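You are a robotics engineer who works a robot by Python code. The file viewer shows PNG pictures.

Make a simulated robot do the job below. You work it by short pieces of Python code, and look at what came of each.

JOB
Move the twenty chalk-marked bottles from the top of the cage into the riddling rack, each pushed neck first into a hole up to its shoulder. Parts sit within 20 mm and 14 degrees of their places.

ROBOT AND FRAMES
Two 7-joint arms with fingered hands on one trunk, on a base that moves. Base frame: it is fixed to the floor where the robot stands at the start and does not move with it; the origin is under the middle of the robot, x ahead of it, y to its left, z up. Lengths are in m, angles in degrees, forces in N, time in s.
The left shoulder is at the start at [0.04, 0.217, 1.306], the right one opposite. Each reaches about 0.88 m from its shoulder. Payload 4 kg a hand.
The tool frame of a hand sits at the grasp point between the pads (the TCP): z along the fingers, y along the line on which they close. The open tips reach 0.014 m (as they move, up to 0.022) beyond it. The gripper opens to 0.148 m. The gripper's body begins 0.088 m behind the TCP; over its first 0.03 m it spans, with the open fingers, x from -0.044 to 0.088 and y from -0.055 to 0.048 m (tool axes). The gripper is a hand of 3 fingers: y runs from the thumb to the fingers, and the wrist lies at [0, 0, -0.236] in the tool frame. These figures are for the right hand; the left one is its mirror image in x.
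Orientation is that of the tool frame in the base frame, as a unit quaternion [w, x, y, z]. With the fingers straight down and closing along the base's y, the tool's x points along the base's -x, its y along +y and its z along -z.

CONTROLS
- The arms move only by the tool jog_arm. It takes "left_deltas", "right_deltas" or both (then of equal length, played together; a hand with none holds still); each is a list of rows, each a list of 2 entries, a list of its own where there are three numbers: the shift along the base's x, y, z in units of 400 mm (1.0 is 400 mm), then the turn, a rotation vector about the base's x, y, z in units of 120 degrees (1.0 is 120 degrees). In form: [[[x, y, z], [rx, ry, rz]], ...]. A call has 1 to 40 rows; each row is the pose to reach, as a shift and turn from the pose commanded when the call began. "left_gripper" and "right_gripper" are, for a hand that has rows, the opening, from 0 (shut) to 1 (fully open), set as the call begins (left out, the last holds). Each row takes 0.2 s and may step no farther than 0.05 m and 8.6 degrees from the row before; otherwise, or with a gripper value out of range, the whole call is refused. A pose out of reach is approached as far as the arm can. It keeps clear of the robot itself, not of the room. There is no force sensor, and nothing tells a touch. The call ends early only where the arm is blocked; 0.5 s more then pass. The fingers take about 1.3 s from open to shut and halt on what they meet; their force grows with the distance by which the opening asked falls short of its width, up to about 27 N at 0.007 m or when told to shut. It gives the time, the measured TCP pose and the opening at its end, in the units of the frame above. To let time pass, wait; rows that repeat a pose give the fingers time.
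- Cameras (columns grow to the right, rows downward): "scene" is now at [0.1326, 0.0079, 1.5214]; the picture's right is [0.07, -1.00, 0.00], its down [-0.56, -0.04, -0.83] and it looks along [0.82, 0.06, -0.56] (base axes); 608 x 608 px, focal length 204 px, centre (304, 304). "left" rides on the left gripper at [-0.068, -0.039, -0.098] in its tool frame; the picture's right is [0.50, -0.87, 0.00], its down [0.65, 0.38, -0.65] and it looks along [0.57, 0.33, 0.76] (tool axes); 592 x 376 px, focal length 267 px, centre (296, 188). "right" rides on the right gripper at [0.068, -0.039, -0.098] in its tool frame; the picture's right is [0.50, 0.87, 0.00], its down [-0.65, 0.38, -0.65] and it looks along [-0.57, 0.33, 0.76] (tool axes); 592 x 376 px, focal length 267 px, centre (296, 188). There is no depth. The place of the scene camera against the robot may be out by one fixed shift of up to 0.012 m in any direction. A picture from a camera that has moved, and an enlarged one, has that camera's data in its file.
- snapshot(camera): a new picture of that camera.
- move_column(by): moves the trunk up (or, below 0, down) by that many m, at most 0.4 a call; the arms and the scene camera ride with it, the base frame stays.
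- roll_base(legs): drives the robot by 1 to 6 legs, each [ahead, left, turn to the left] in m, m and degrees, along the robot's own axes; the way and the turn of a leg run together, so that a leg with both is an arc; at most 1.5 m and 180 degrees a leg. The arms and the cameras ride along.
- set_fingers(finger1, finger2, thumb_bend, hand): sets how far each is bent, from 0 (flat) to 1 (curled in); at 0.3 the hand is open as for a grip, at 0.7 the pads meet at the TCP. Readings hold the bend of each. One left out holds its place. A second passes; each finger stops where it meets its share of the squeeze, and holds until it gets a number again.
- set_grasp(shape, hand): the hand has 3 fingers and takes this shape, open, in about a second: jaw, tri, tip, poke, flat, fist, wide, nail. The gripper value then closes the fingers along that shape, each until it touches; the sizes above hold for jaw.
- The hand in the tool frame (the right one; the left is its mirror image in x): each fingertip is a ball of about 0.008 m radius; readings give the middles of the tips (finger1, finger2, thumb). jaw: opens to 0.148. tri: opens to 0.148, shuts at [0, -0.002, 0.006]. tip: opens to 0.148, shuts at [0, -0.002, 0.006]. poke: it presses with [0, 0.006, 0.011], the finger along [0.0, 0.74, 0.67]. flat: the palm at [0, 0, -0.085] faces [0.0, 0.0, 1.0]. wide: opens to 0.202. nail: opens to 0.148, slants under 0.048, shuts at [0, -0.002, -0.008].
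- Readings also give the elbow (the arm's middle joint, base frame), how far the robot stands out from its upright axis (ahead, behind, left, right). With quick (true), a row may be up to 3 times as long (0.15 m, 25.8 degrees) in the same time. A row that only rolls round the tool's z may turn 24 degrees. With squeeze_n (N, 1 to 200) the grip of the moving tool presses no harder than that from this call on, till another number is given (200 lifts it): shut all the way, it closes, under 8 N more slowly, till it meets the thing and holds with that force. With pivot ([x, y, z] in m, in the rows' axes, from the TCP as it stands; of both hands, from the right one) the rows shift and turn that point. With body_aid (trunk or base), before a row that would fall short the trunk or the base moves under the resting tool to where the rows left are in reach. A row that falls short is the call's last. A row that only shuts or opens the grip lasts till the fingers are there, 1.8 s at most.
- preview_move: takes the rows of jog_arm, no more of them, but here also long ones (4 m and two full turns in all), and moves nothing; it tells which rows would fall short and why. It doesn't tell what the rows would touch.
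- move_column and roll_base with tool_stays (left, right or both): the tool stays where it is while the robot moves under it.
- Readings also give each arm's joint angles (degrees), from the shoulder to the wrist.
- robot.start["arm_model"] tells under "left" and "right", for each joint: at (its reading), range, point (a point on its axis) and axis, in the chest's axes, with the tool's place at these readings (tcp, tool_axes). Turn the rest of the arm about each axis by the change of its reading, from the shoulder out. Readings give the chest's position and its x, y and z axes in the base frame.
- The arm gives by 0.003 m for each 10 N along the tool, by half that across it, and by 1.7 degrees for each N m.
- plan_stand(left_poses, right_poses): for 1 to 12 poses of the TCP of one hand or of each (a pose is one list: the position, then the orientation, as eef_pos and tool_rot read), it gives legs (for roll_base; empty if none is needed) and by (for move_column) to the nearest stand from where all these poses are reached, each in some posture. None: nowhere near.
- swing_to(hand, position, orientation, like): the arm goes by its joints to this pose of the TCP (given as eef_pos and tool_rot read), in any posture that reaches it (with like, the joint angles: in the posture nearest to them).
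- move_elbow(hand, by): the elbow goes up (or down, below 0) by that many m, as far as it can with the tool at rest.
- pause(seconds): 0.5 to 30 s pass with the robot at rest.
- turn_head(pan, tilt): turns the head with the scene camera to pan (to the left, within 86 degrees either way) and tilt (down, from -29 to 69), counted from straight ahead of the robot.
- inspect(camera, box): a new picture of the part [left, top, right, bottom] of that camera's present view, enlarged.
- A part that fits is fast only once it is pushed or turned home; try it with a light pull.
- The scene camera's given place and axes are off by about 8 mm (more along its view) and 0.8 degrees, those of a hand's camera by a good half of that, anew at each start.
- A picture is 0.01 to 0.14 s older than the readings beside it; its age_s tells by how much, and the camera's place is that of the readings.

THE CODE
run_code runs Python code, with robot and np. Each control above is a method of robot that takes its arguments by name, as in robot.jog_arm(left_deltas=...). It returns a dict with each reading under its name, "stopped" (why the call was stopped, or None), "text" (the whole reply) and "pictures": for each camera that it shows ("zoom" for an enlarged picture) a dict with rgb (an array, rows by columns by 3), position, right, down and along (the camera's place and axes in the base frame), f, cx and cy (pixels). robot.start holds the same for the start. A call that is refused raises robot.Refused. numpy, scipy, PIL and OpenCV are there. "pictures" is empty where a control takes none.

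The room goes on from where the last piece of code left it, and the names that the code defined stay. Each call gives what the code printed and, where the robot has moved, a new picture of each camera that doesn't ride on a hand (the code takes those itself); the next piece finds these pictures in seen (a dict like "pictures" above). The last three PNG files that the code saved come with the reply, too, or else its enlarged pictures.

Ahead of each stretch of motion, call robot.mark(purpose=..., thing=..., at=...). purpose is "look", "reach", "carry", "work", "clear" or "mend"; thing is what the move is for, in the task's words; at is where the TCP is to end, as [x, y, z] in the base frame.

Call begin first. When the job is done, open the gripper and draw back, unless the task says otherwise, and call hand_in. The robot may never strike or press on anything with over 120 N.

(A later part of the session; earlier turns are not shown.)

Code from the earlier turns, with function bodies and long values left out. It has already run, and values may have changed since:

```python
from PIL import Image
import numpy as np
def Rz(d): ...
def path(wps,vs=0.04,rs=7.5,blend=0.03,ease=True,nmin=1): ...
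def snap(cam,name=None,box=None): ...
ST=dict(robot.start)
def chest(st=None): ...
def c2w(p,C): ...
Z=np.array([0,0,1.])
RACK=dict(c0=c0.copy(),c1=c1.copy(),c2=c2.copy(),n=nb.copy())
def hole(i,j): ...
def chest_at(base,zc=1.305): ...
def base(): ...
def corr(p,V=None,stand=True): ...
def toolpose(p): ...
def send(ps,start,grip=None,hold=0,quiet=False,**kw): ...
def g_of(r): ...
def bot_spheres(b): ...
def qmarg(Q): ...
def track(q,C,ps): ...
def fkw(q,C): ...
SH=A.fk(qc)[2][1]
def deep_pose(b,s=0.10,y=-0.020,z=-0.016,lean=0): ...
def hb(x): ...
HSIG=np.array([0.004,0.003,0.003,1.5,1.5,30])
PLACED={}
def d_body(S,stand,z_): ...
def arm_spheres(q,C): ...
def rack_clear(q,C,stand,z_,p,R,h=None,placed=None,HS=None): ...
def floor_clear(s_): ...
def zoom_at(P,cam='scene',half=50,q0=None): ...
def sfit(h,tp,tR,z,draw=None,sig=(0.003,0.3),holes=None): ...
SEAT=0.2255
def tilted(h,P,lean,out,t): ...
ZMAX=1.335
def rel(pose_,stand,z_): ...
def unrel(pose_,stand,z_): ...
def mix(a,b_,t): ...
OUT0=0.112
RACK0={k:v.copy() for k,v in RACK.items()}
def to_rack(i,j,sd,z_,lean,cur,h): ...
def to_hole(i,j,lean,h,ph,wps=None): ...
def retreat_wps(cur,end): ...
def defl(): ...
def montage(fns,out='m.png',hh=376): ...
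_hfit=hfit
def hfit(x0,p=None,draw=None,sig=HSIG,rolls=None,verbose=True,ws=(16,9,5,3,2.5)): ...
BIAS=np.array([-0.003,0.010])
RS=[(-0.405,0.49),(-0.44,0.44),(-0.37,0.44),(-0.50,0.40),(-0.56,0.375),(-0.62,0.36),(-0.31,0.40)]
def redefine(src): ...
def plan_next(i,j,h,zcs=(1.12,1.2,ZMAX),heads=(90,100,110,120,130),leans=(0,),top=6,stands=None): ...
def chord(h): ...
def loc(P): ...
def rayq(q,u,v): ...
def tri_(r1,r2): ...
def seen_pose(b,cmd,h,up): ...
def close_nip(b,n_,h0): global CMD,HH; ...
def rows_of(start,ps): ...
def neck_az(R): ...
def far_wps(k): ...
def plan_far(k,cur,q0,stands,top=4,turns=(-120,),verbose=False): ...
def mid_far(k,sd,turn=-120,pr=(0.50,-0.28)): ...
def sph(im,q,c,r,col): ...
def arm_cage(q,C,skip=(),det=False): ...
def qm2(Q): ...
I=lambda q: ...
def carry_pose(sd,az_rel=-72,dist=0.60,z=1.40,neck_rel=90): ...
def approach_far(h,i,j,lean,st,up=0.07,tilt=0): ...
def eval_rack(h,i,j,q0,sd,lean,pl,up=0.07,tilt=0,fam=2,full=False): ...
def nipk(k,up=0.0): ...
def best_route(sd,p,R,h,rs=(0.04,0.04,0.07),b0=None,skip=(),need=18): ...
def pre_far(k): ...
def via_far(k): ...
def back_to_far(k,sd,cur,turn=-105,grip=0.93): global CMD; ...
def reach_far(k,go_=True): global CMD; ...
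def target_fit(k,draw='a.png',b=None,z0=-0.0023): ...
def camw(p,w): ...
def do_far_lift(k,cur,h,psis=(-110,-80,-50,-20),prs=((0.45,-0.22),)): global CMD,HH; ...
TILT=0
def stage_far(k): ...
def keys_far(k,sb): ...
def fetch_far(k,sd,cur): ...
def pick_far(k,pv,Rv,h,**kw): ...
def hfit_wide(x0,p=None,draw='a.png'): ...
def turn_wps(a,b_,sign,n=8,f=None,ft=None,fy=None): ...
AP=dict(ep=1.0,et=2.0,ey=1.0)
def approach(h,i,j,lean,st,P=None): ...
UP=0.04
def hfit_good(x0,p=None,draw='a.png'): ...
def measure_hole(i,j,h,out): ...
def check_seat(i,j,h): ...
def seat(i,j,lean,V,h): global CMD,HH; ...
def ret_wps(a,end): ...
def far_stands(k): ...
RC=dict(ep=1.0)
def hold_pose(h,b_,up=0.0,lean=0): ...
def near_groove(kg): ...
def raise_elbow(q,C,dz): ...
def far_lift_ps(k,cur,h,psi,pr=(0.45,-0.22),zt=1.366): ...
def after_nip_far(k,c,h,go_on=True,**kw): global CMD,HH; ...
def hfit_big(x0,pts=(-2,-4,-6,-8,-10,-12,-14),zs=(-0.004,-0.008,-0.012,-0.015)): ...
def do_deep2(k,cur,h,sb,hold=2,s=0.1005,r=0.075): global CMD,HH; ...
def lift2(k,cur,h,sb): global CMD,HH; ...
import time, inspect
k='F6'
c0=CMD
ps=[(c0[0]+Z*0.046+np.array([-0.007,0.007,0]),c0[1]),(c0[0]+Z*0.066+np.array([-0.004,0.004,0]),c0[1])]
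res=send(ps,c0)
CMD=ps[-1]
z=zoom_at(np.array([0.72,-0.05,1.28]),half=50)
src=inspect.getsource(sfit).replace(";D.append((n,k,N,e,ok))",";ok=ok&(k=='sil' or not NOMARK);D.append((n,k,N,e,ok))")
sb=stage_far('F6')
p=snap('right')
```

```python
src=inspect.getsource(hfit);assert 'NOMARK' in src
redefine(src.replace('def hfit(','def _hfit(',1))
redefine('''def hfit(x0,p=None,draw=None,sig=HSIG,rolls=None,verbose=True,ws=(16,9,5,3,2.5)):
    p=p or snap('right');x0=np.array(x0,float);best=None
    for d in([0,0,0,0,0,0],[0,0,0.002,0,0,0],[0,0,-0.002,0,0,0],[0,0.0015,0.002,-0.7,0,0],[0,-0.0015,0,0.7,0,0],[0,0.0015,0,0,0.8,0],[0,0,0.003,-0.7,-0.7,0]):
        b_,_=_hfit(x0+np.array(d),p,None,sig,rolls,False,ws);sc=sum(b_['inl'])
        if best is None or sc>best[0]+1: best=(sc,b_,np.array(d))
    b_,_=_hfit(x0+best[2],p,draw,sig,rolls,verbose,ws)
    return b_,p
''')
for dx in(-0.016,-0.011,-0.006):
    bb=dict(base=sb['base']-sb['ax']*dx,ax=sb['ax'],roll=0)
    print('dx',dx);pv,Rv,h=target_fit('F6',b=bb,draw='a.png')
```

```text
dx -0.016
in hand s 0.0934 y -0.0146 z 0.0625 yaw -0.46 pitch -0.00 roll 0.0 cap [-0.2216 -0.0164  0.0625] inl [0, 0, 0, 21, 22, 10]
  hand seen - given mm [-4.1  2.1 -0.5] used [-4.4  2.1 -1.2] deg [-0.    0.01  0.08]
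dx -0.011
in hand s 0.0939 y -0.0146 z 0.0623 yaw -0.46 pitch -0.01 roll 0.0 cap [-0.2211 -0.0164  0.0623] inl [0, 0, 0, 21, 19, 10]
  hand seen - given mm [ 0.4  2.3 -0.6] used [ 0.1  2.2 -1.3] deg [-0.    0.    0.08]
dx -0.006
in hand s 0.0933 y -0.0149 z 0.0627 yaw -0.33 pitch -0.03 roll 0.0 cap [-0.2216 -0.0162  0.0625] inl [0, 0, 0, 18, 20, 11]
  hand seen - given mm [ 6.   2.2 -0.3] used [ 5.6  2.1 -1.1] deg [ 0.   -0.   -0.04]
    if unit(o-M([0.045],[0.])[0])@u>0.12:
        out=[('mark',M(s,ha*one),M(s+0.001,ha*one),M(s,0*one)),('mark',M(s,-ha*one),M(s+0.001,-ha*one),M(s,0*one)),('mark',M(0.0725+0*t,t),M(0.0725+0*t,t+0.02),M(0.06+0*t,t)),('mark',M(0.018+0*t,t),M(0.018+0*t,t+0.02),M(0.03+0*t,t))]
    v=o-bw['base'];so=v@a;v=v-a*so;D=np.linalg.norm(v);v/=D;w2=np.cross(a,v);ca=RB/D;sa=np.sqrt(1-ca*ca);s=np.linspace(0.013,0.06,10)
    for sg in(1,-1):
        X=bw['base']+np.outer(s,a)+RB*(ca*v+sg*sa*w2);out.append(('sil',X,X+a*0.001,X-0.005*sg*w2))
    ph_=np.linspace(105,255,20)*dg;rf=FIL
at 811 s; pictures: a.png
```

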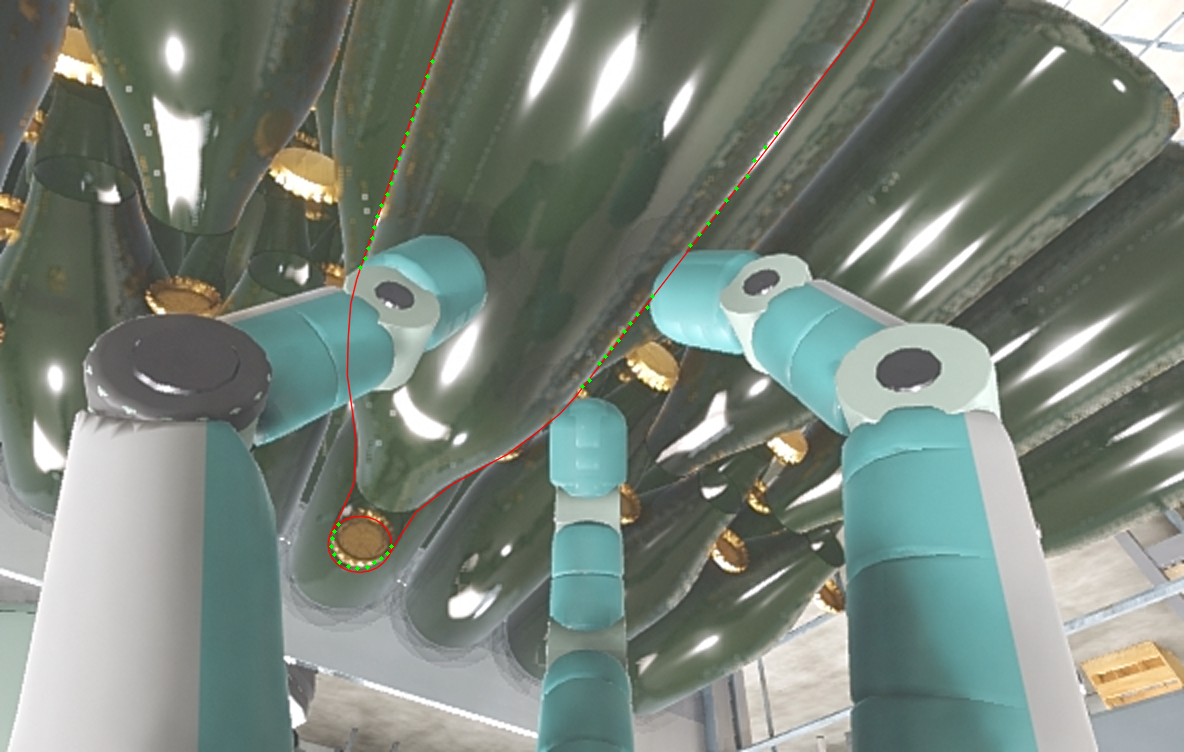

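```python
sb=dict(base=sb['base']+sb['ax']*0.011,ax=sb['ax'],roll=0);pv,Rv,h=target_fit('F6',b=sb,draw=None)
d=deep_pose(sb,s=0.1005,y=-0.0195,z=-0.0135);w=(d[0]+Z*0.062,d[1])
ps=[mix((pv,Rv),w,t) for t in(0.1,0.35,0.7,1.0)]+path([w,d],vs=0.016,rs=5.5,ease=False)
Q,e=track(np.radians(ST['right_joint angles']),chest(),ps);print(len(ps),e,qmarg(Q).min(),min(arm_cage(q_,chest()) for q_ in Q))
robot.mark(purpose='mend',thing='chalk-marked bottle, deeper grip',at=d[0].tolist())
res=send(ps,(pv,Rv),grip=g_of(0.075));CMD=d;assert not res['stopped']
h,p=hfit([0.1005,-0.0195,-0.013,0,0,75],sig=np.array([0.002,0.003,0.003,0.8,0.5,20]),draw='a.png');HH=h
```

```text
in hand s 0.0939 y -0.0146 z 0.0623 yaw -0.46 pitch -0.01 roll 0.0 cap [-0.2211 -0.0164  0.0623] inl [0, 0, 0, 21, 20, 10]
  hand seen - given mm [ 0.5  2.3 -0.6] used [ 0.2  2.3 -1.3] deg [-0.    0.    0.09]
8 0.00016977476900456703 20.049160160038273 32
t 813.7 p [ 0.7348 -0.069   1.2645] err mm [-2.4  0.4  5.8] deg [ 0.1 -0.1 -0.1] J [ 130   59 -123   69 -115  122  -94] elbow z 1.4532 w 0.1328 bend [0.34, 0.34, 0.34] tips [[65, 37, 6], [-66, 38, 6], [0, -75, 7]]
in hand s 0.1008 y -0.0193 z -0.0087 yaw 0.18 pitch 0.16 roll 75.0 cap [-0.2142 -0.0187 -0.0081] inl [0, 0, 0, 15, 24, 13]
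at 814 s; pictures: scene, a.png
```

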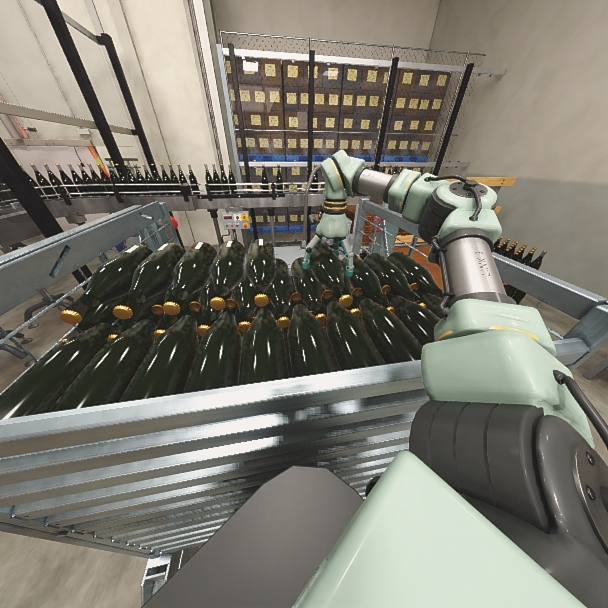

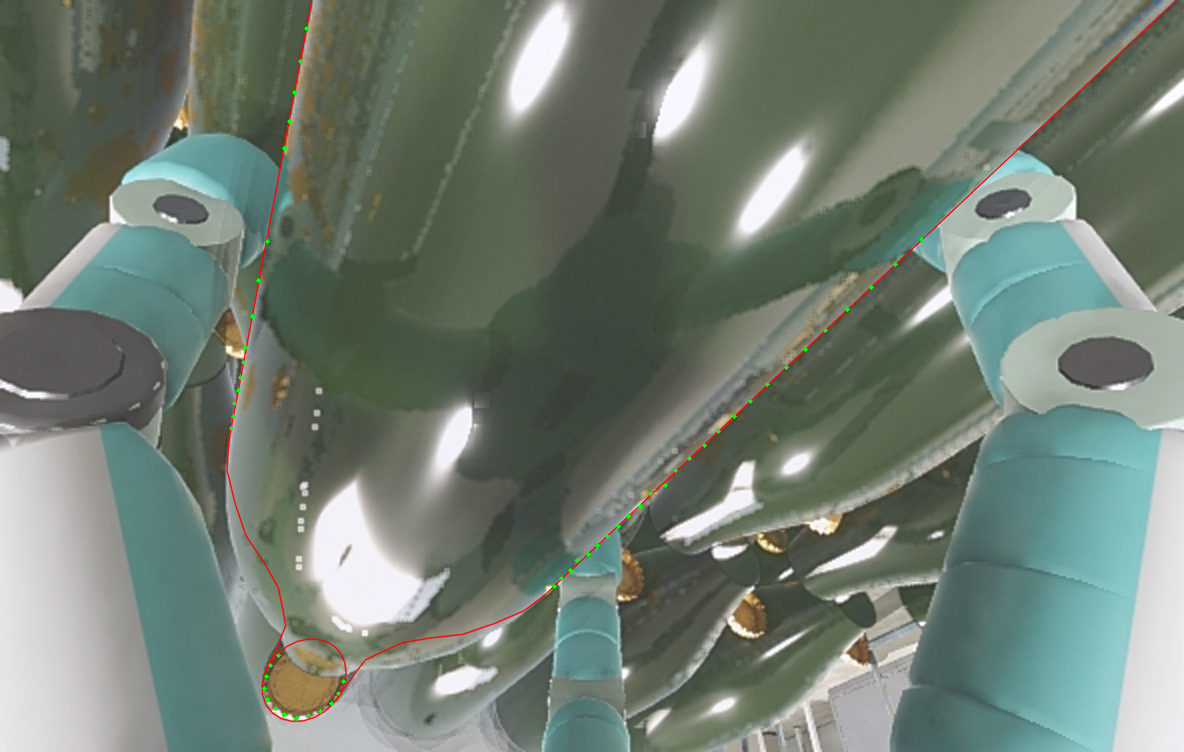

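```python
h,p=hfit(h['x'],sig=np.array([0.002,0.003,0.003,0.8,0.5,20]));print(toolpose(p)[0],CMD[0])
```

```text
in hand s 0.1010 y -0.0193 z -0.0087 yaw 0.16 pitch 0.18 roll 75.0 cap [-0.214  -0.0187 -0.008 ] inl [0, 0, 0, 15, 23, 13]
[ 0.7347 -0.0701  1.2638] [ 0.7372 -0.0694  1.2587]
at 814 s; pictures: none, as the robot has not moved
```

```python
res=send([d],d,grip=0.36,quiet=True);print('  close1',ST['clock'],ST['right_bend'],defl(),ST['right_eef_pos'])
c_=(d[0]+Z*0.002+sb['ax']*0.001,d[1]);res=send([c_]*3,d,grip=0.30,quiet=True);CMD=c_;print('  close2',ST['clock'],ST['right_bend'],defl(),ST['right_fingertips'],ST['right_eef_pos'])
h,p=hfit(h['x'],sig=np.array([0.002,0.003,0.003,0.8,0.5,20]),draw='a.png');HH=h
```

```text
close1 814.9 [0.49, 0.48, 0.37] [2.6, 3.2] [0.7354, -0.0725, 1.2633]
  close2 816.0 [0.57, 0.57, 0.42] [13.0, 13.5] [[0.0224, 0.028, 0.0043], [-0.0219, 0.0282, 0.0035], [0.0, -0.0676, 0.0035]] [0.7357, -0.07, 1.2617]
in hand s 0.1010 y -0.0186 z -0.0103 yaw 0.07 pitch 0.30 roll 75.0 cap [-0.214  -0.0183 -0.0092] inl [0, 0, 0, 17, 21, 12]
at 816 s; pictures: scene, a.png
```

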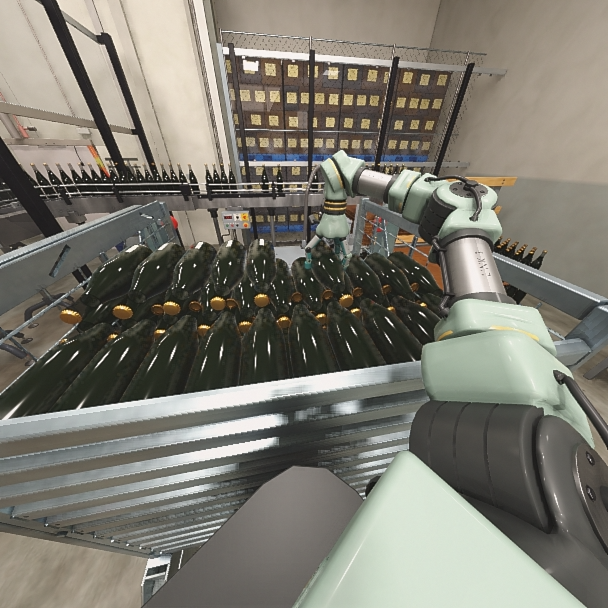

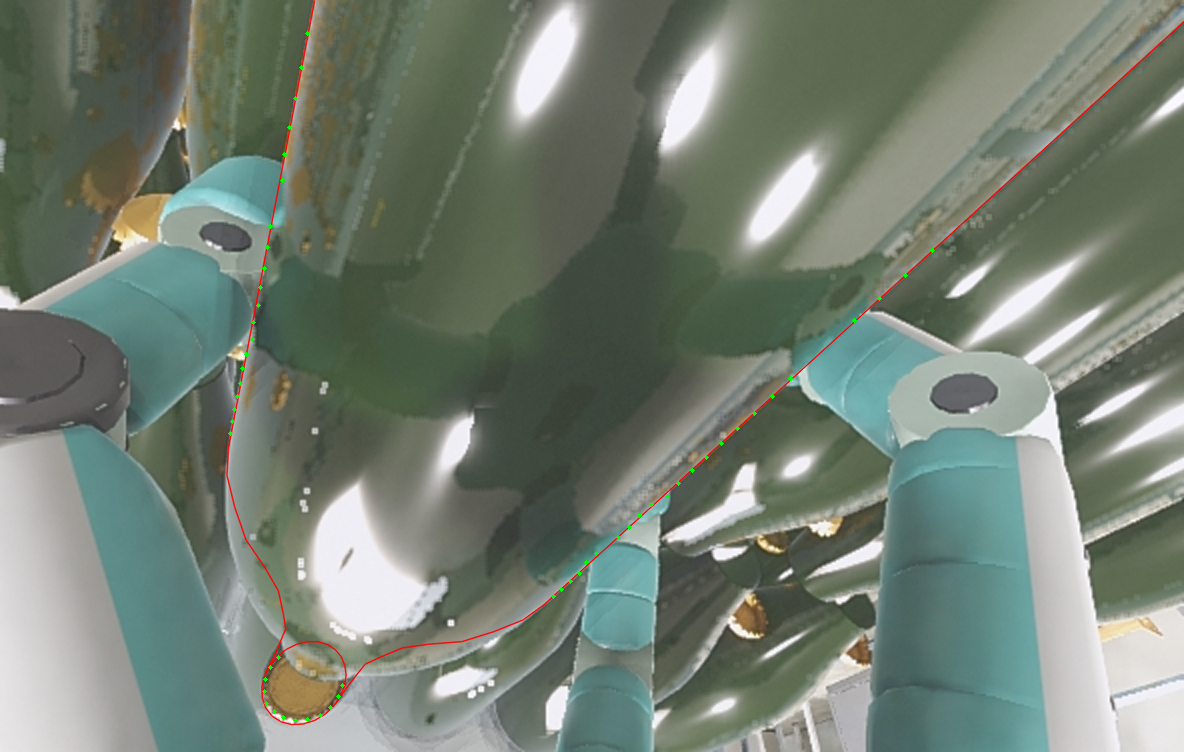

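```python
src=inspect.getsource(lift2).replace("assert h1['x'][2]<-0.0105 and sum(h1['inl'])>55 and h1['inl'][2]>3","assert h1['x'][2]<-0.0095 and (sum(h1['inl'])>40 if NOMARK else sum(h1['inl'])>55 and h1['inl'][2]>3)");redefine(src)
CMD,h=lift2(k,CMD,h,sb)
```

```text
t 818.3 p [ 0.6931 -0.0704  1.3349] err mm [-3.1  0.2  4.2] deg [ 0.1  0.  -0.1] J [ 142   58 -128   74 -118  134  -97] elbow z 1.4894 w 0.0761 bend [0.57, 0.57, 0.42] tips [[22, 28, 4], [-20, 28, 4], [0, -68, 4]]
in hand s 0.1015 y -0.0184 z -0.0101 yaw 0.33 pitch 0.00 roll 75.0 cap [-0.2135 -0.0172 -0.0101] inl [0, 0, 0, 16, 18, 13]
at 818 s; pictures: scene, a.png
```

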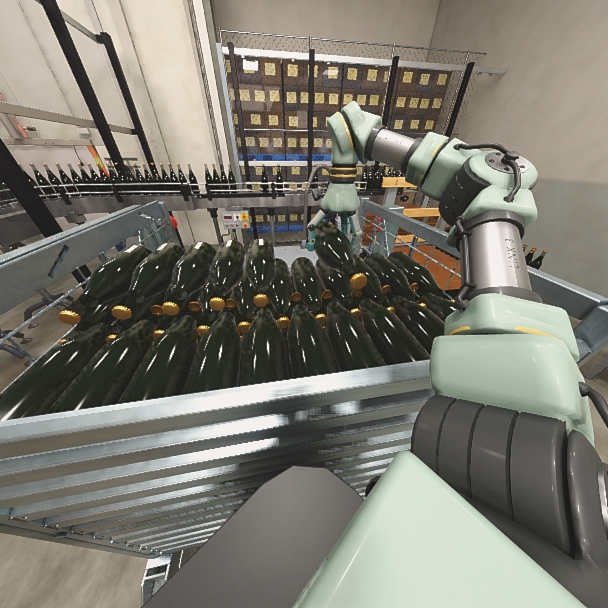

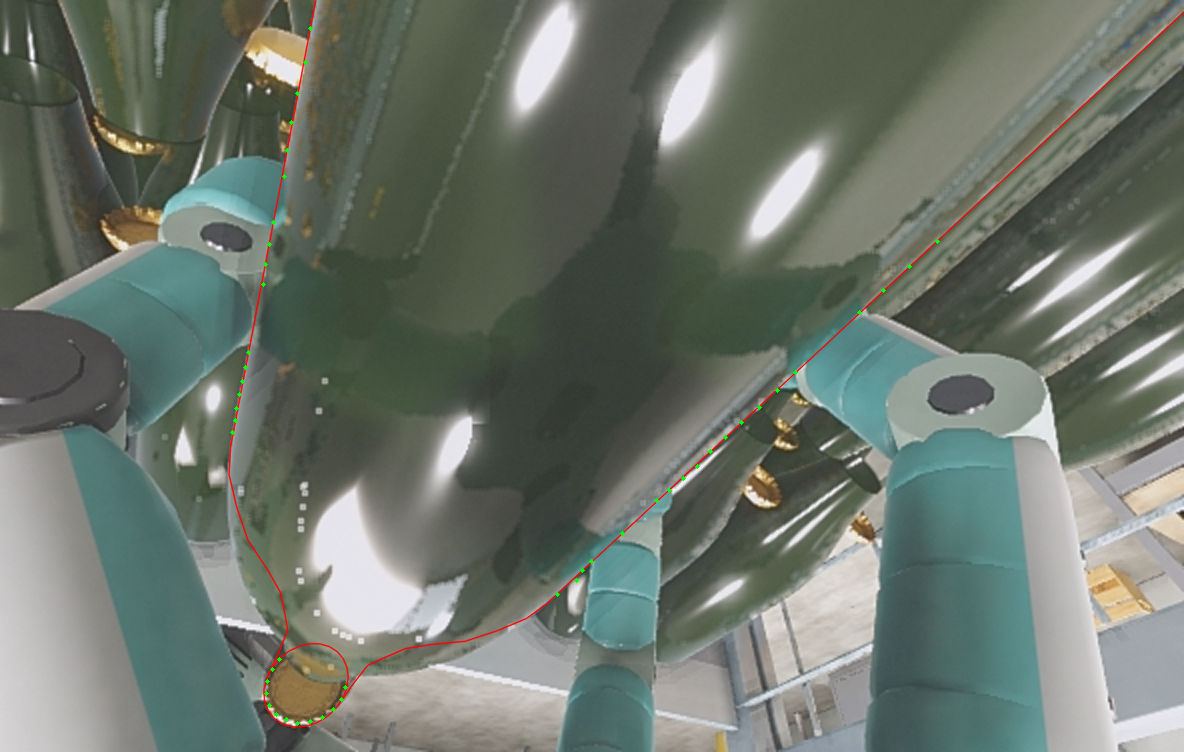

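```python
print(HSIG)
NSIG=np.array([0.0012,0.003,0.003,1.5,1.5,20])
redefine(inspect.getsource(hfit).replace("x0=np.array(x0,float);best=None","x0=np.array(x0,float);best=None\n    if NOMARK: sig=NSIG"))
redefine(inspect.getsource(hfit_wide).replace("p=p or snap('right');best=None","p=p or snap('right');best=None\n    if NOMARK: return hfit(x0,p,draw)"))
redefine(inspect.getsource(do_far_lift).replace("h1['x'][2]<-0.0105 and sum(h1['inl'])>45","h1['x'][2]<-0.009 and sum(h1['inl'])>(38 if NOMARK else 45)").replace("np.array([-0.002,0,0,0,0,0])","np.array([-0.002*(not NOMARK),0,0,0,0,0])"))
CMD,h=do_far_lift(k,CMD,h)
r=plan_next(1,0,h,zcs=(ZMAX,),heads=(145,150,155,160,165,170),leans=(0,-10))
```

```text
[ 0.004  0.003  0.003  1.5    1.5   30.   ]
  psi -105 (0.52, -0.27) rows 17 e 0.0001 m 19 {'front': 247, 'side': 317, 'low': 50, 'top': 35, 'b_top': 26, 'b_side': 240, 'b_rail': 138} self 0.069 arm 36 True
t 822.6 p [0.6136 0.1561 1.372 ] err mm [-2.1  2.7  6. ] deg [ 0.   0.3 -0.2] J [ 122   38  -93   76 -127  146   31] elbow z 1.4961 w 0.0757 bend [0.58, 0.58, 0.42] tips [[20, 28, 5], [-20, 28, 4], [0, -68, 4]]
in hand s 0.1015 y -0.0184 z -0.0098 yaw 0.04 pitch 0.07 roll 75.0 cap [-0.2135 -0.0183 -0.0095] inl [0, 0, 0, 14, 22, 12]
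16.0 22 6 (-0.405, 0.49, 155) 1.335 -10 ('placed', 20) [54, 50, -46, 51, -125, 116, 111] {'mark': 0.83, 'rim': 1.0, 'holes': 0.33}
15.9 21 6 (-0.405, 0.49, 160) 1.335 0 ('placed', 18) [58, 53, -56, 47, -125, 122, 106] {'mark': 1.0, 'rim': 1.0, 'holes': 0.17}
15.5 21 4 (-0.405, 0.49, 150) 1.335 -10 ('placed', 20) [60, 41, -49, 43, -130, 119, 107] {'mark': 0.83, 'rim': 1.0, 'holes': 0.33}
15.1 21 6 (-0.405, 0.49, 160) 1.335 -10 ('placed', 20) [48, 58, -45, 57, -117, 112, 115] {'mark': 0.83, 'rim': 1.0, 'holes': 0.17}
15.0 21 6 (-0.405, 0.49, 165) 1.335 0 ('placed', 18) [52, 62, -56, 54, -117, 117, 111] {'mark': 1.0, 'rim': 1.0, 'holes': 0.17}
14.2 21 6 (-0.405, 0.49, 165) 1.335 -10 ('placed', 20) [42, 67, -47, 62, -105, 104, 119] {'mark': 0.83, 'rim': 1.0, 'holes': 0.0}
at 823 s; pictures: scene, a.png
```

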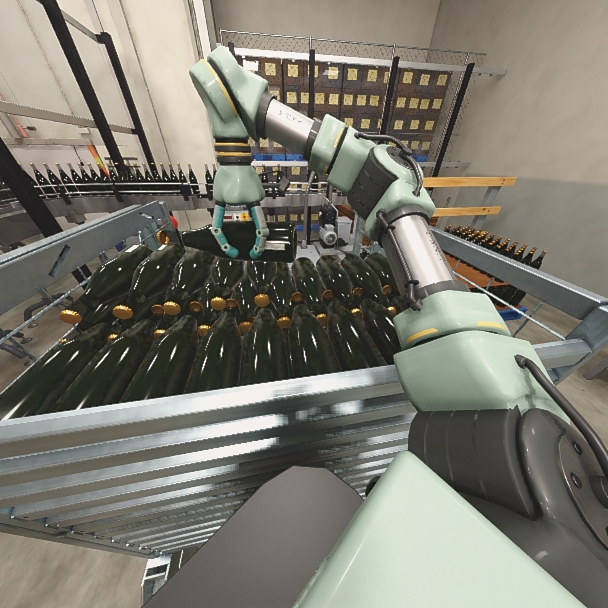

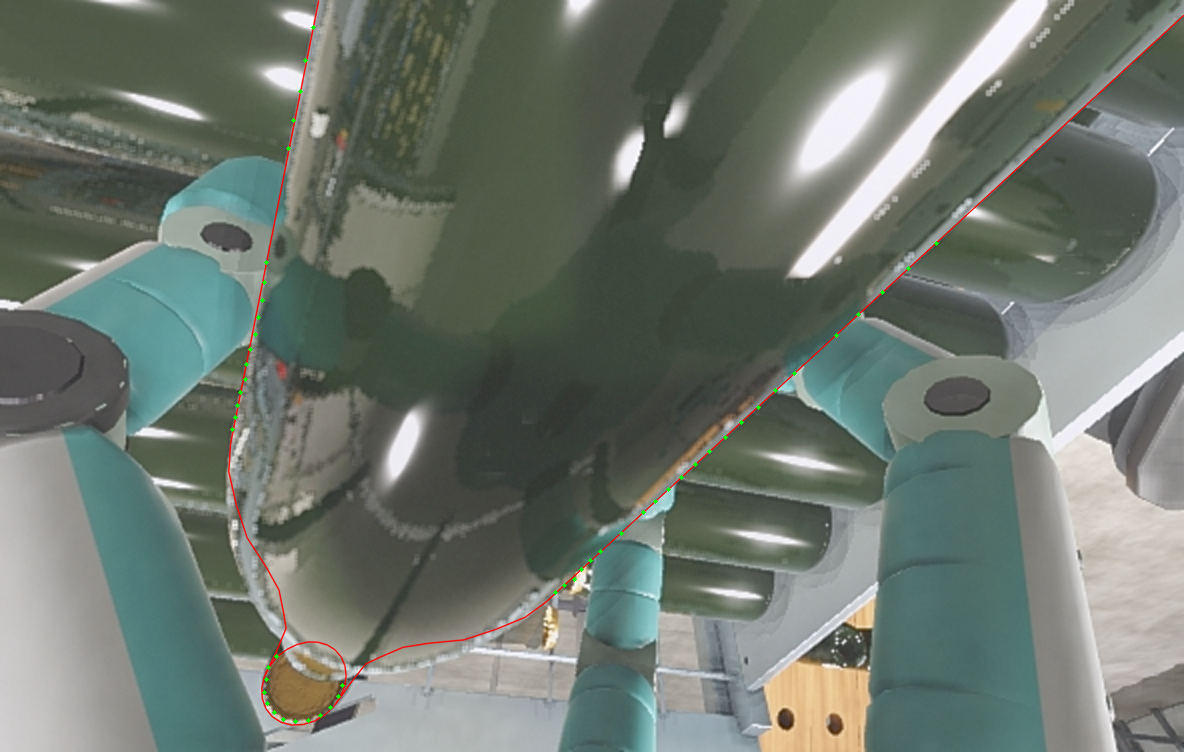

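```python
ph=snap('right');tp,tR=toolpose(ph);z=zoom_at(tp,half=70)
NOMARK=False
(pv_,Rv_),inl=sfit(h,tp+np.array([0,0,-0.002]),tR,z,'b.png',sig=(0.004,0.3))
NOMARK=True
print('shift in tool axes',(tR.T@(pv_-tp)*1000).round(1))
```

```text
scene fit shift mm [ 0.7  2.5 -1.5] along view 1.4 rot [ 0.06 -0.05  0.  ] inl [7, 6, 0, 0, 0, 0, 17]
shift in tool axes [-2.6 -0.1  3.5]
at 823 s; pictures: b.png
```

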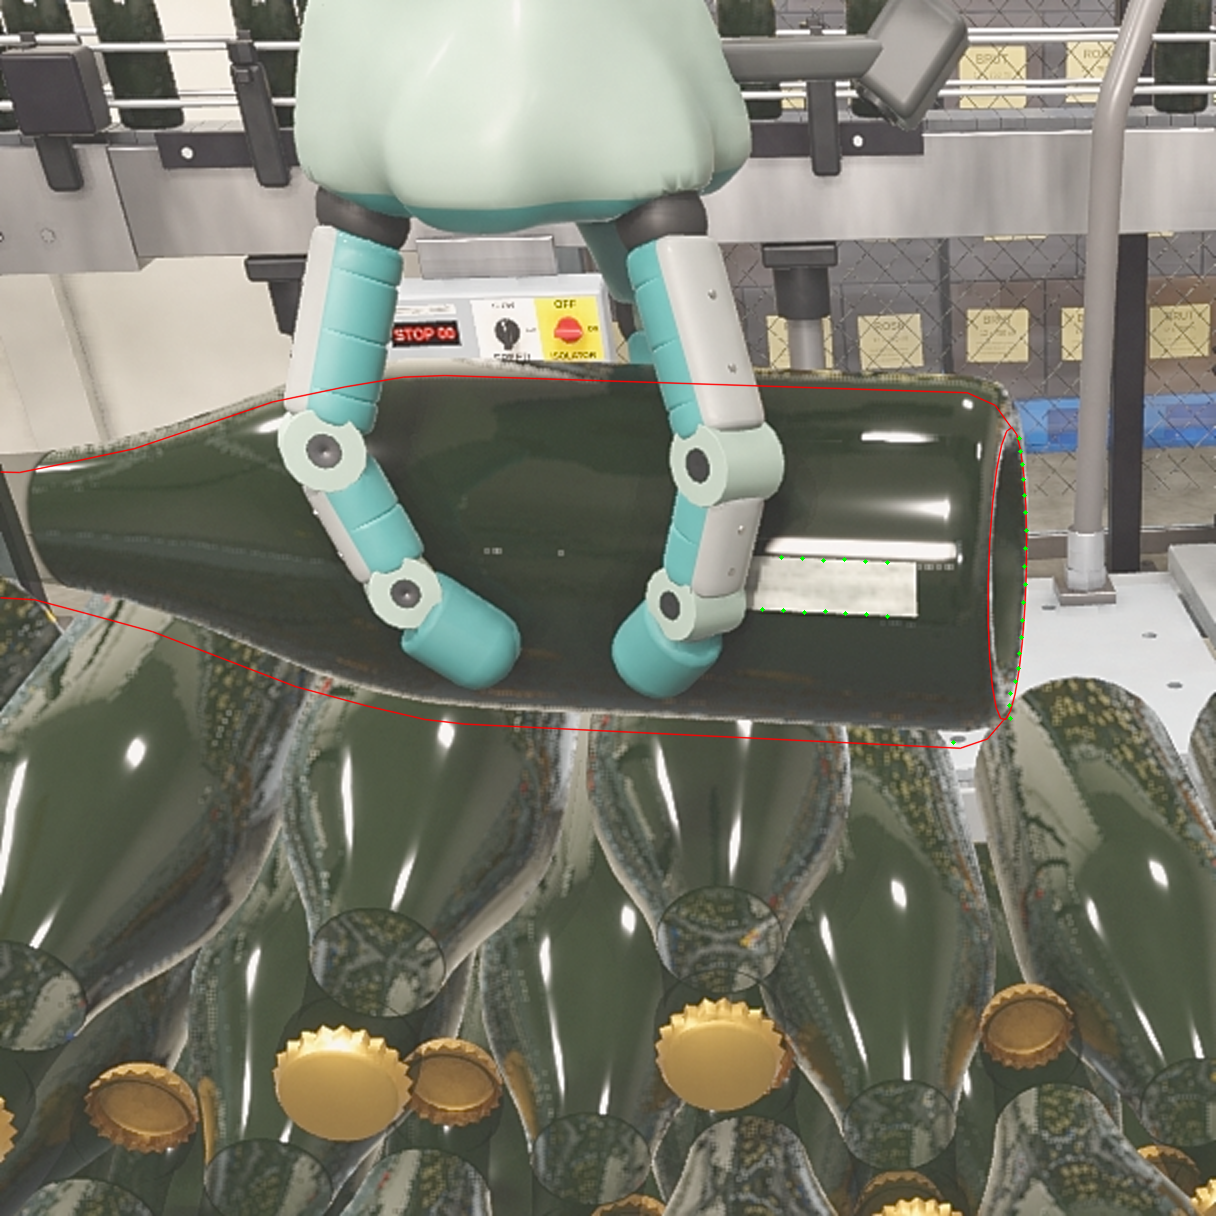

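```python
h['x'][5]=82;h=hb(h['x']);h['inl']=[0,0,0,14,22,12]
i,j,lean=1,0,0
h,ph=to_rack(i,j,(-0.405,0.485,160),ZMAX,lean,CMD,h)
V,h,inl=to_hole(i,j,lean,h,ph)
```

```text
route [[-0.4, 0.15, 52.56], [-0.4, 0.48, 160.0]] {'floor': 21, 'front': 75, 'side': 117, 'low': 50, 'top': 52, 'b_top': 41, 'b_side': 23, 'b_rail': 55}
drive [[-0.277, 0.341, 18.96], [0.376, -0.104, 107.44]] -> [ -0.399    0.4914 159.3   ] err [ 0.006   0.0064 -0.7   ] dt 7.3
in hand s 0.1015 y -0.0185 z -0.0091 yaw -0.10 pitch -0.22 roll 82.0 cap [-0.2135 -0.0189 -0.01  ] inl [0, 0, 0, 16, 19, 13]
  rack refit: holes 3 rms 0.11 moved mm [ 3.6 -2.2 -1.9] rot [-0.04 -0.02 -0.11]
  rows 18 e 0.0001 margin 19.0 {'board': 165, 'hbody': 266, 'bbody': 194, 'barm': 66, 'bboard': 21, 'placed': 28}
t 834.1 p [-0.6941  0.9953  1.0331] err mm [ 0.6  2.8 -1. ] deg [ 0.5 -0.   0.1] J [  56   60  -52   81 -119  120  135] elbow z 1.2288 w 0.0741 bend [0.6, 0.58, 0.42] tips [[16, 28, 3], [-20, 26, 4], [0, -68, 4]]
in hand s 0.1000 y -0.0185 z -0.0090 yaw -1.45 pitch 1.06 roll 82.0 cap [-0.2149 -0.0239 -0.0051] inl [0, 0, 0, 13, 24, 7]
in hand s 0.1000 y -0.0185 z -0.0090 yaw -1.45 pitch 1.06 roll 82.0 cap [-0.2149 -0.0239 -0.0051] inl [0, 0, 0, 13, 24, 7]
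  rack refit: holes 2 rms 0.10 moved mm [-0.6  0.4 -0.6] rot [-0.01 -0.    0.05]
scene fit shift mm [-0.7 -0.7  0. ] along view -0.2 rot [ 0.01 -0.01 -0.02] inl [10, 10, 20]
  cap off [ 2.5  3.5 22.1  1.4 -0.8] by readings [ 3.2  3.7 21.5]
at 834 s; pictures: scene, a.png, b.png
```

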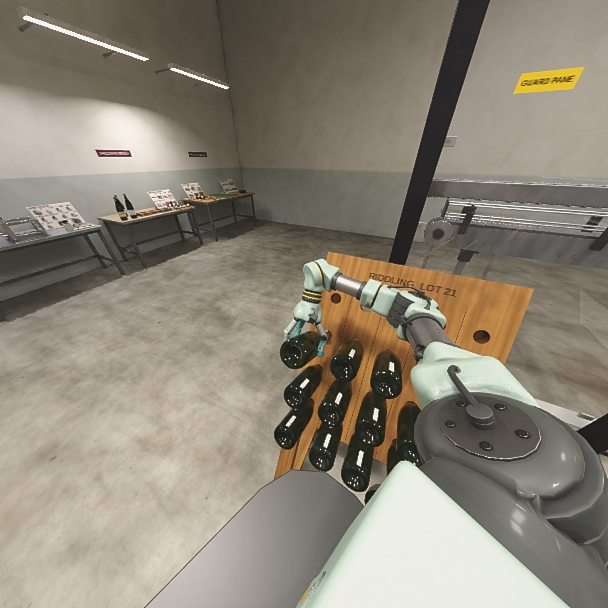

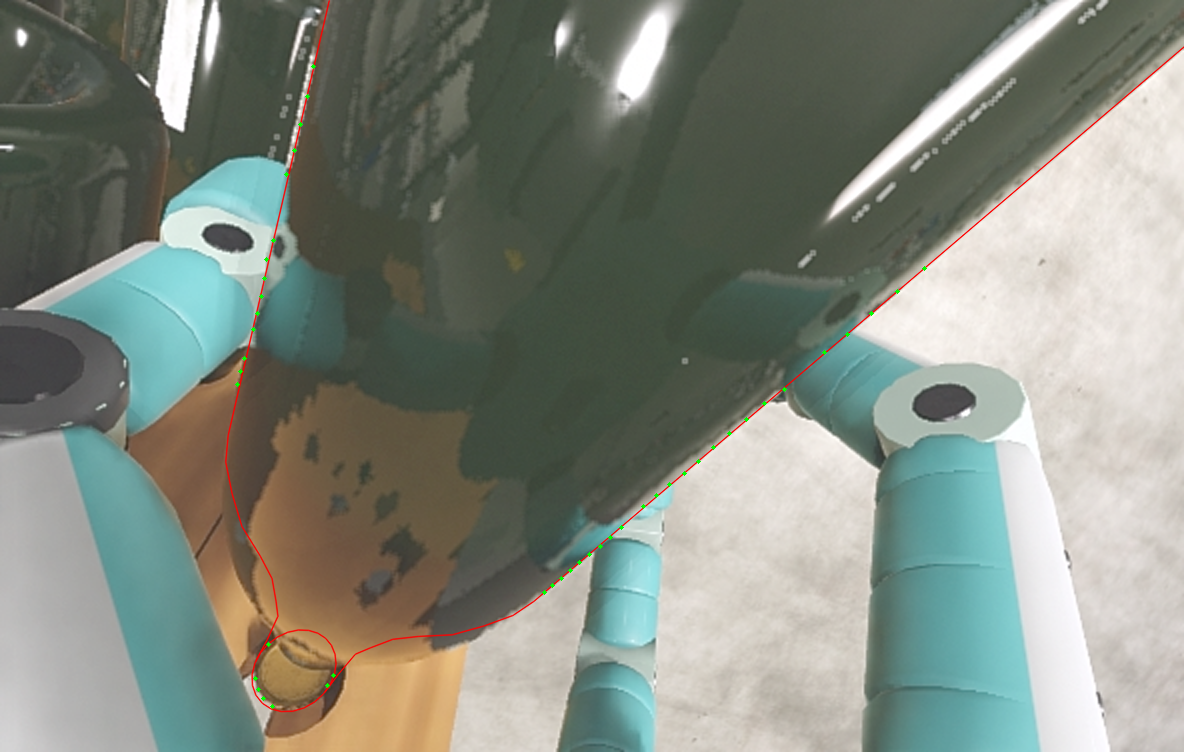

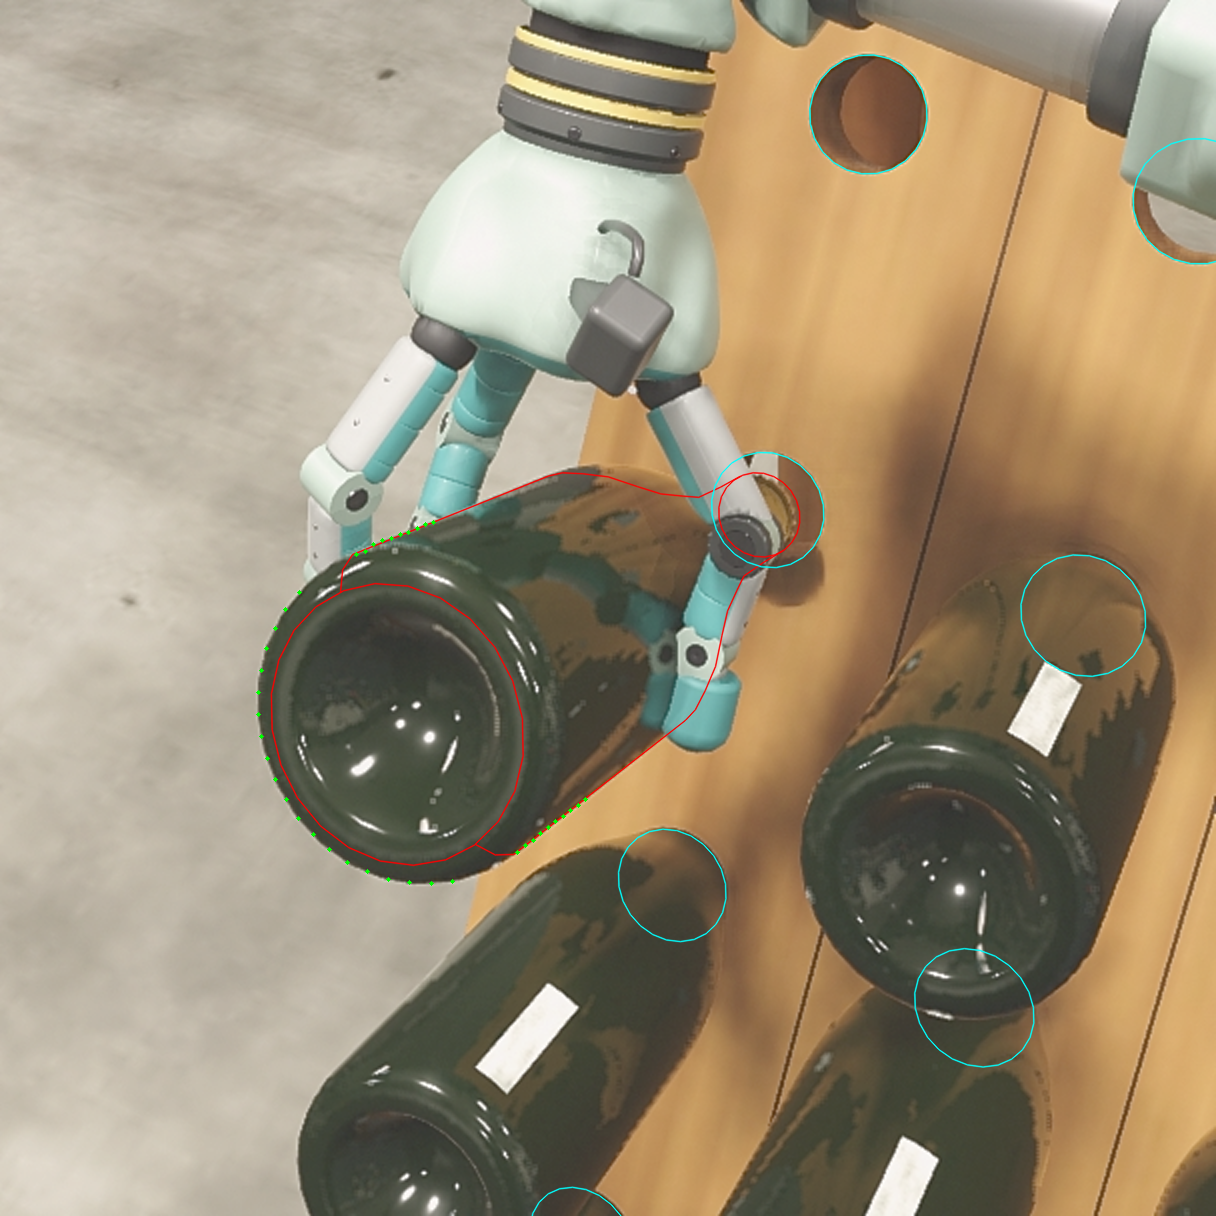

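```python
CMD,h=seat(i,j,lean,V,h)
montage(['a.png','b.png'])
```

```text
t 836.8 p [-0.6972  1.0837  0.966 ] err mm [-2.5 -0.3  7.5] deg [-0.7 -0.6 -0.9] J [  60   54  -60   53 -123  116  114] elbow z 1.2243 w 0.074 bend [0.6, 0.59, 0.42] tips [[16, 28, 3], [-19, 27, 3], [0, -68, 4]]
in hand s 0.1000 y -0.0189 z -0.0088 yaw -1.94 pitch 0.14 roll 82.0 cap [-0.2148 -0.0262 -0.0083] inl [0, 0, 0, 12, 22, 3]
scene fit shift mm [ 0.2 -0.1 -0.2] along view 0.0 rot [0.01 0.01 0.01] inl [6, 8, 20]
  seated: cap off [  4.5   8.3 -88.7   1.5   4.7]
at 839 s; pictures: scene, m.png
```

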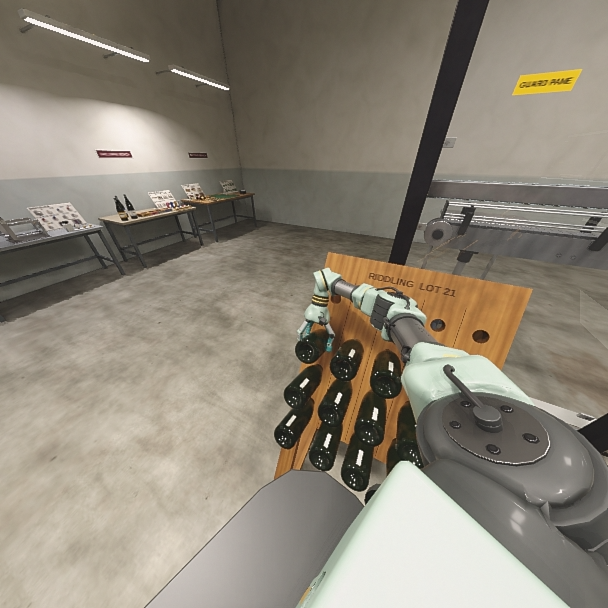

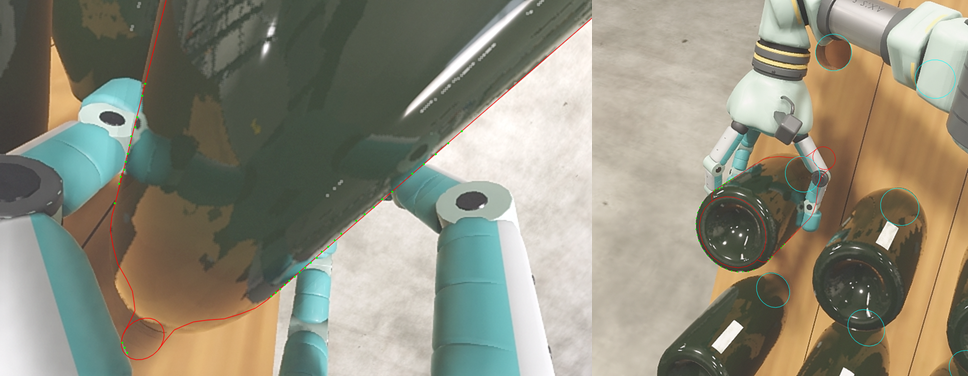

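```python
k='F5';q=np.radians(ST['right_joint angles'])
for t in plan_far(k,CMD,q,far_stands(k),6,turns=(-105,)): print(t)
print(TILT,UP,AP,BIAS,OUT0,SEAT,RS,RC)
print([hole(0,j).round(3).tolist() for j in range(5)])
```

```text
(17.7, 21, 4, (0.03, 0.2, 34), -105, 20, 0.621, [112, 59, -99, 58, -103, 112, -93])
(17.6, 20, 4, (0.03, 0.24, 34), -105, 21, 0.622, [114, 62, -102, 57, -103, 114, -98])
(17.1, 20, 4, (0.015, 0.14, 40), -105, 19, 0.622, [112, 61, -100, 58, -103, 110, -88])
(17.1, 20, 3, (0.015, 0.2, 40), -105, 19, 0.621, [117, 66, -104, 58, -104, 114, -95])
(15.9, 20, 4, (0.045, 0.24, 28), -105, 21, 0.623, [110, 55, -98, 56, -102, 113, -97])
(15.8, 20, 4, (0.045, 0.2, 28), -105, 21, 0.623, [108, 52, -96, 57, -102, 111, -92])
0 0.04 {'ep': 0.7, 'et': 2, 'ey': 1.2} [-0.003  0.01 ] 0.112 0.2255 [(-0.405, 0.49), (-0.44, 0.44), (-0.37, 0.44), (-0.5, 0.4), (-0.56, 0.375), (-0.62, 0.36), (-0.31, 0.4)] {'ep': 1.0}
[[-0.681, 1.278, 1.054], [-0.555, 1.282, 1.054], [-0.429, 1.285, 1.054], [-0.303, 1.289, 1.054], [-0.177, 1.292, 1.054]]
at 839 s; pictures: none, as the robot has not moved
```

```python
hn=hb(np.array([0.1015,-0.017,-0.013,0,0,0.]));hn2=hb(np.array([0.100,-0.017,-0.013,-1,1,0.]))
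def sim_to_mid(k,sd,cur,q0):
    sd0=tuple(base());z0=ST['chest position'][2];C0=chest_at(sd0,z0);mid=mid_far(k,sd,-105);end=unrel(rel(mid,sd,ZMAX),sd0,z0);w=retreat_wps(cur,end)[:3]
    Q1,e1=track(q0,C0,path(w+ret_wps(w[-1],end),vs=0.06,rs=11,blend=0,ease=False));return Q1[-1],mid
def sim_cage(k,sd,q1,mid,pr=(0.52,-0.27)):
    C=chest_at(sd,ZMAX);pk=far_wps(k);ps2=path([mid]+turn_wps(mid,pk[0],1,f=lambda t:t),vs=0.06,rs=11,blend=0,ease=False)+pk
    cur=pk[-1];ax=cur[1]@np.array([-1.,0,0]);top=(np.r_[cur[0][:2],1.366]+ax*0.035,Rz(-10)@cur[1]);end=(np.r_[np.array(sd[:2])+Rz(sd[2])[:2,:2]@np.array(pr),1.366],Rz(-105)@cur[1])
    ps2+=path([cur,top]+turn_wps(top,end,-1,8),vs=0.05,rs=11,blend=0,ease=False)
    Q,e=track(q1,C,ps2);return Q,e,min(arm_cage(q_,C) for q_ in Q),end
def sim_rack(i,j,q0,sd,lean,tilt,hh=None,z_=ZMAX):
    global TILT
    hh=hh or hn;old=TILT;TILT=tilt;C=chest_at(sd,z_);P=hole(i,j)
    ps=path(approach(hh,i,j,lean,fkw(q0,C)),vs=0.06,rs=11,blend=0,ease=False);n1=len(ps);TILT=old
    ps+=[tilted(hn2,P,lean,o,tilt) for o in(0.1,0.05,-0.005)]+[tilted(hn2,P,lean,-0.005,4.5)]
    Q,e=track(q0,C,ps);cl={}
    if e>0.004: return e,None,None,None,None
    for n_,(q_,(p_,R_)) in enumerate(zip(Q,ps)):
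        o=rack_clear(q_,C,sd,z_,p_,R_,hh)
        if n_>=n1: o.pop('bboard')
        for kk,v in o.items(): cl[kk]=min(cl.get(kk,999),int(v*1000))
    return e,qmarg(Q).min(0).round().astype(int),cl,I(Q[-1]),Q[-1]
RACK.update({k_:v.copy() for k_,v in RACK0.items()})
sd=(0.03,0.2,34);q1,mid=sim_to_mid(k,sd,CMD,q);C=chest_at(sd,ZMAX);print(I(q1),arm_spheres(q1,C)[2])
QQ={}
for dz in(0,0.02,0.035,0.05):
    q2=raise_elbow(q1,C,dz) if dz else q1
    Q,e,ac,end=sim_cage(k,sd,q2,mid);QQ[dz]=Q[-1]
    print('dz',dz,I(q2),'cage e %.4f'%e,qmarg(Q).min(0).round().astype(int),ac,I(Q[-1]))
```

```text
[117, 36, -89, 79, -127, 142, 38] [0.5263 0.0422 1.4756 0.075 ]
dz 0 [117, 36, -89, 79, -127, 142, 38] cage e 0.0002 [27 60 24 21 22  7 65] 20 [116, 37, -84, 75, -142, 157, 22]
dz 0.02 [123, 36, -99, 79, -114, 132, 43] cage e 0.0001 [23 61 17 21 38 20 66] 24 [121, 38, -94, 75, -126, 144, 31]
dz 0.035 [125, 35, -103, 79, -110, 129, 45] cage e 0.0001 [22 60 15 21 43 24 66] 26 [123, 37, -97, 75, -121, 140, 33]
dz 0.05 [129, 34, -111, 79, -102, 122, 47] cage e 0.0001 [19 59  9 21 51 30 66] 28 [127, 37, -105, 75, -112, 133, 37]
at 839 s; pictures: none, as the robot has not moved
```

```python
t0=time.time()
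qa=QQ[0.035];C=chest_at(sd,ZMAX)
for dz2 in(0,0.03):
  qb=raise_elbow(qa,C,dz2) if dz2 else qa;print('dz2',dz2,I(qb))
  for xy in[(-0.405,0.485),(-0.37,0.44)]:
   for hd in(125,135,145):
    for lean in(-10,0,12):
      for tilt in(0,2.5):
        e,m,cl,qf,_=sim_rack(0,4,qb,(*xy,hd),lean,tilt)
        if m is not None and m.min()>4: print(xy,hd,lean,tilt,'e %.4f'%e,m.min(),m.argmin()+1,{a:cl[a] for a in('board','bboard','placed','barm')},qf)
print(time.time()-t0)
```

```text
dz2 0 [123, 37, -97, 75, -121, 140, 33]
dz2 0.03 [131, 36, -112, 75, -105, 127, 38]
(-0.405, 0.485) 125 12 2.5 e 0.0001 9 3 {'board': 59, 'bboard': 21, 'placed': 76, 'barm': 60} [100, 50, -130, 39, -111, 128, 57]
8.66277003288269
at 839 s; pictures: none, as the robot has not moved
```

```python
t0=time.time()
for y in(0.485,0.5,0.51,0.52):
    print(y,[round(floor_clear(np.array([x,y]))*1000) for x in(-0.42,-0.41,-0.40)],[int(1000*min(d_body(bot_spheres(b_),(-0.41,y,hd),ZMAX).min() for b_ in PLACED.values())) for hd in(115,125,135,145)])
qb=raise_elbow(qa,C,0.02);print(I(qb))
out=[]
for xy in[(-0.408,0.505)]:
   for hd in(115,122,130,138,146):
    for lean in(-10,0,10,18):
      for tilt in(2.0,3.5):
        e,m,cl,qf,_=sim_rack(0,4,qb,(*xy,hd),lean,tilt)
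        if m is not None and m.min()>6: print(xy,hd,lean,tilt,'e %.4f'%e,m.min(),m.argmin()+1,{a:cl[a] for a in('board','bboard','placed','barm')},qf)
print(time.time()-t0)
```

```text
0.485 [15, 23, 23] [92, 78, 79, 94]
0.5 [6, 15, 14] [78, 63, 64, 79]
0.51 [1, 9, 8] [69, 53, 54, 70]
0.52 [-4, 4, 3] [59, 43, 44, 61]
[129, 36, -108, 75, -109, 131, 37]
(-0.408, 0.505) 115 18 3.5 e 0.0001 8 4 {'board': 59, 'bboard': 21, 'placed': 77, 'barm': 65} [96, 34, -126, 34, -118, 132, 55]
(-0.408, 0.505) 122 -10 2.0 e 0.0002 7 4 {'board': 60, 'bboard': 21, 'placed': 76, 'barm': 63} [98, 56, -119, 39, -100, 127, 57]
(-0.408, 0.505) 122 -10 3.5 e 0.0002 14 4 {'board': 61, 'bboard': 21, 'placed': 76, 'barm': 68} [98, 56, -119, 39, -100, 127, 57]
(-0.408, 0.505) 122 0 2.0 e 0.0002 13 4 {'board': 59, 'bboard': 21, 'placed': 76, 'barm': 59} [99, 53, -120, 43, -108, 128, 60]
(-0.408, 0.505) 122 0 3.5 e 0.0002 18 4 {'board': 60, 'bboard': 21, 'placed': 76, 'barm': 64} [99, 53, -120, 43, -108, 128, 60]
(-0.408, 0.505) 122 10 2.0 e 0.0001 15 6 {'board': 59, 'bboard': 21, 'placed': 76, 'barm': 57} [100, 51, -123, 46, -115, 129, 62]
(-0.408, 0.505) 122 10 3.5 e 0.0001 17 6 {'board': 60, 'bboard': 21, 'placed': 76, 'barm': 61} [99, 51, -123, 46, -115, 129, 62]
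(-0.408, 0.505) 122 18 2.0 e 0.0001 13 3 {'board': 59, 'bboard': 21, 'placed': 77, 'barm': 57} [100, 49, -125, 49, -120, 130, 63]
(-0.408, 0.505) 122 18 3.5 e 0.0001 14 3 {'board': 59, 'bboard': 21, 'placed': 77, 'barm': 61} [100, 49, -125, 49, -120, 130, 63]
5.193455457687378
at 839 s; pictures: none, as the robot has not moved
```

```python
def sim_dbg(i,j,q0,sd,lean,tilt,hh=None,z_=ZMAX):
    global TILT
    hh=hh or hn;old=TILT;TILT=tilt;C=chest_at(sd,z_);P=hole(i,j)
    ps=path(approach(hh,i,j,lean,fkw(q0,C)),vs=0.06,rs=11,blend=0,ease=False);n1=len(ps);TILT=old
    ps+=[tilted(hn2,P,lean,o,tilt) for o in(0.1,0.05,-0.005)]+[tilted(hn2,P,lean,-0.005,4.5)]
    qq=q0
    for n_,pp in enumerate(ps):
        Q,e=track(qq,C,[pp]);qq=Q[-1];print(n_,I(qq),'m',qmarg(qq).min().round(),'e %.3f'%e,'reach %.3f'%np.linalg.norm(pp[0]-pp[1][:,2]*0.236-c2w(SH,C)))
sim_dbg(0,4,qb,(-0.408,0.488,135),8,3)
```

```text
0 [130, 45, -108, 86, -110, 130, 44] m 34.0 e 0.000 reach 0.515
1 [132, 54, -110, 94, -112, 131, 48] m 33.0 e 0.000 reach 0.486
2 [134, 61, -112, 100, -116, 133, 53] m 31.0 e 0.000 reach 0.463
3 [137, 67, -116, 104, -121, 137, 57] m 27.0 e 0.000 reach 0.449
4 [141, 72, -121, 105, -126, 143, 60] m 21.0 e 0.000 reach 0.445
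5 [144, 75, -127, 104, -132, 149, 60] m 15.0 e 0.000 reach 0.448
6 [149, 78, -134, 102, -138, 156, 59] m 8.0 e 0.000 reach 0.458
7 [155, 80, -142, 98, -145, 163, 56] m 1.0 e 0.000 reach 0.473
8 [155, 80, -147, 91, -145, 164, 57] m 0.0 e 0.010 reach 0.492
9 [149, 80, -147, 83, -144, 164, 58] m 0.0 e 0.024 reach 0.515
10 [147, 86, -146, 85, -145, 160, 61] m 1.0 e 0.000 reach 0.518
11 [143, 86, -143, 85, -142, 155, 64] m 4.0 e 0.000 reach 0.518
12 [128, 78, -140, 71, -123, 136, 68] m 7.0 e 0.000 reach 0.562
13 [111, 68, -138, 49, -110, 127, 60] m 9.0 e 0.000 reach 0.611
14 [112, 69, -137, 53, -111, 125, 63] m 10.0 e 0.000 reach 0.604
at 839 s; pictures: none, as the robot has not moved
```

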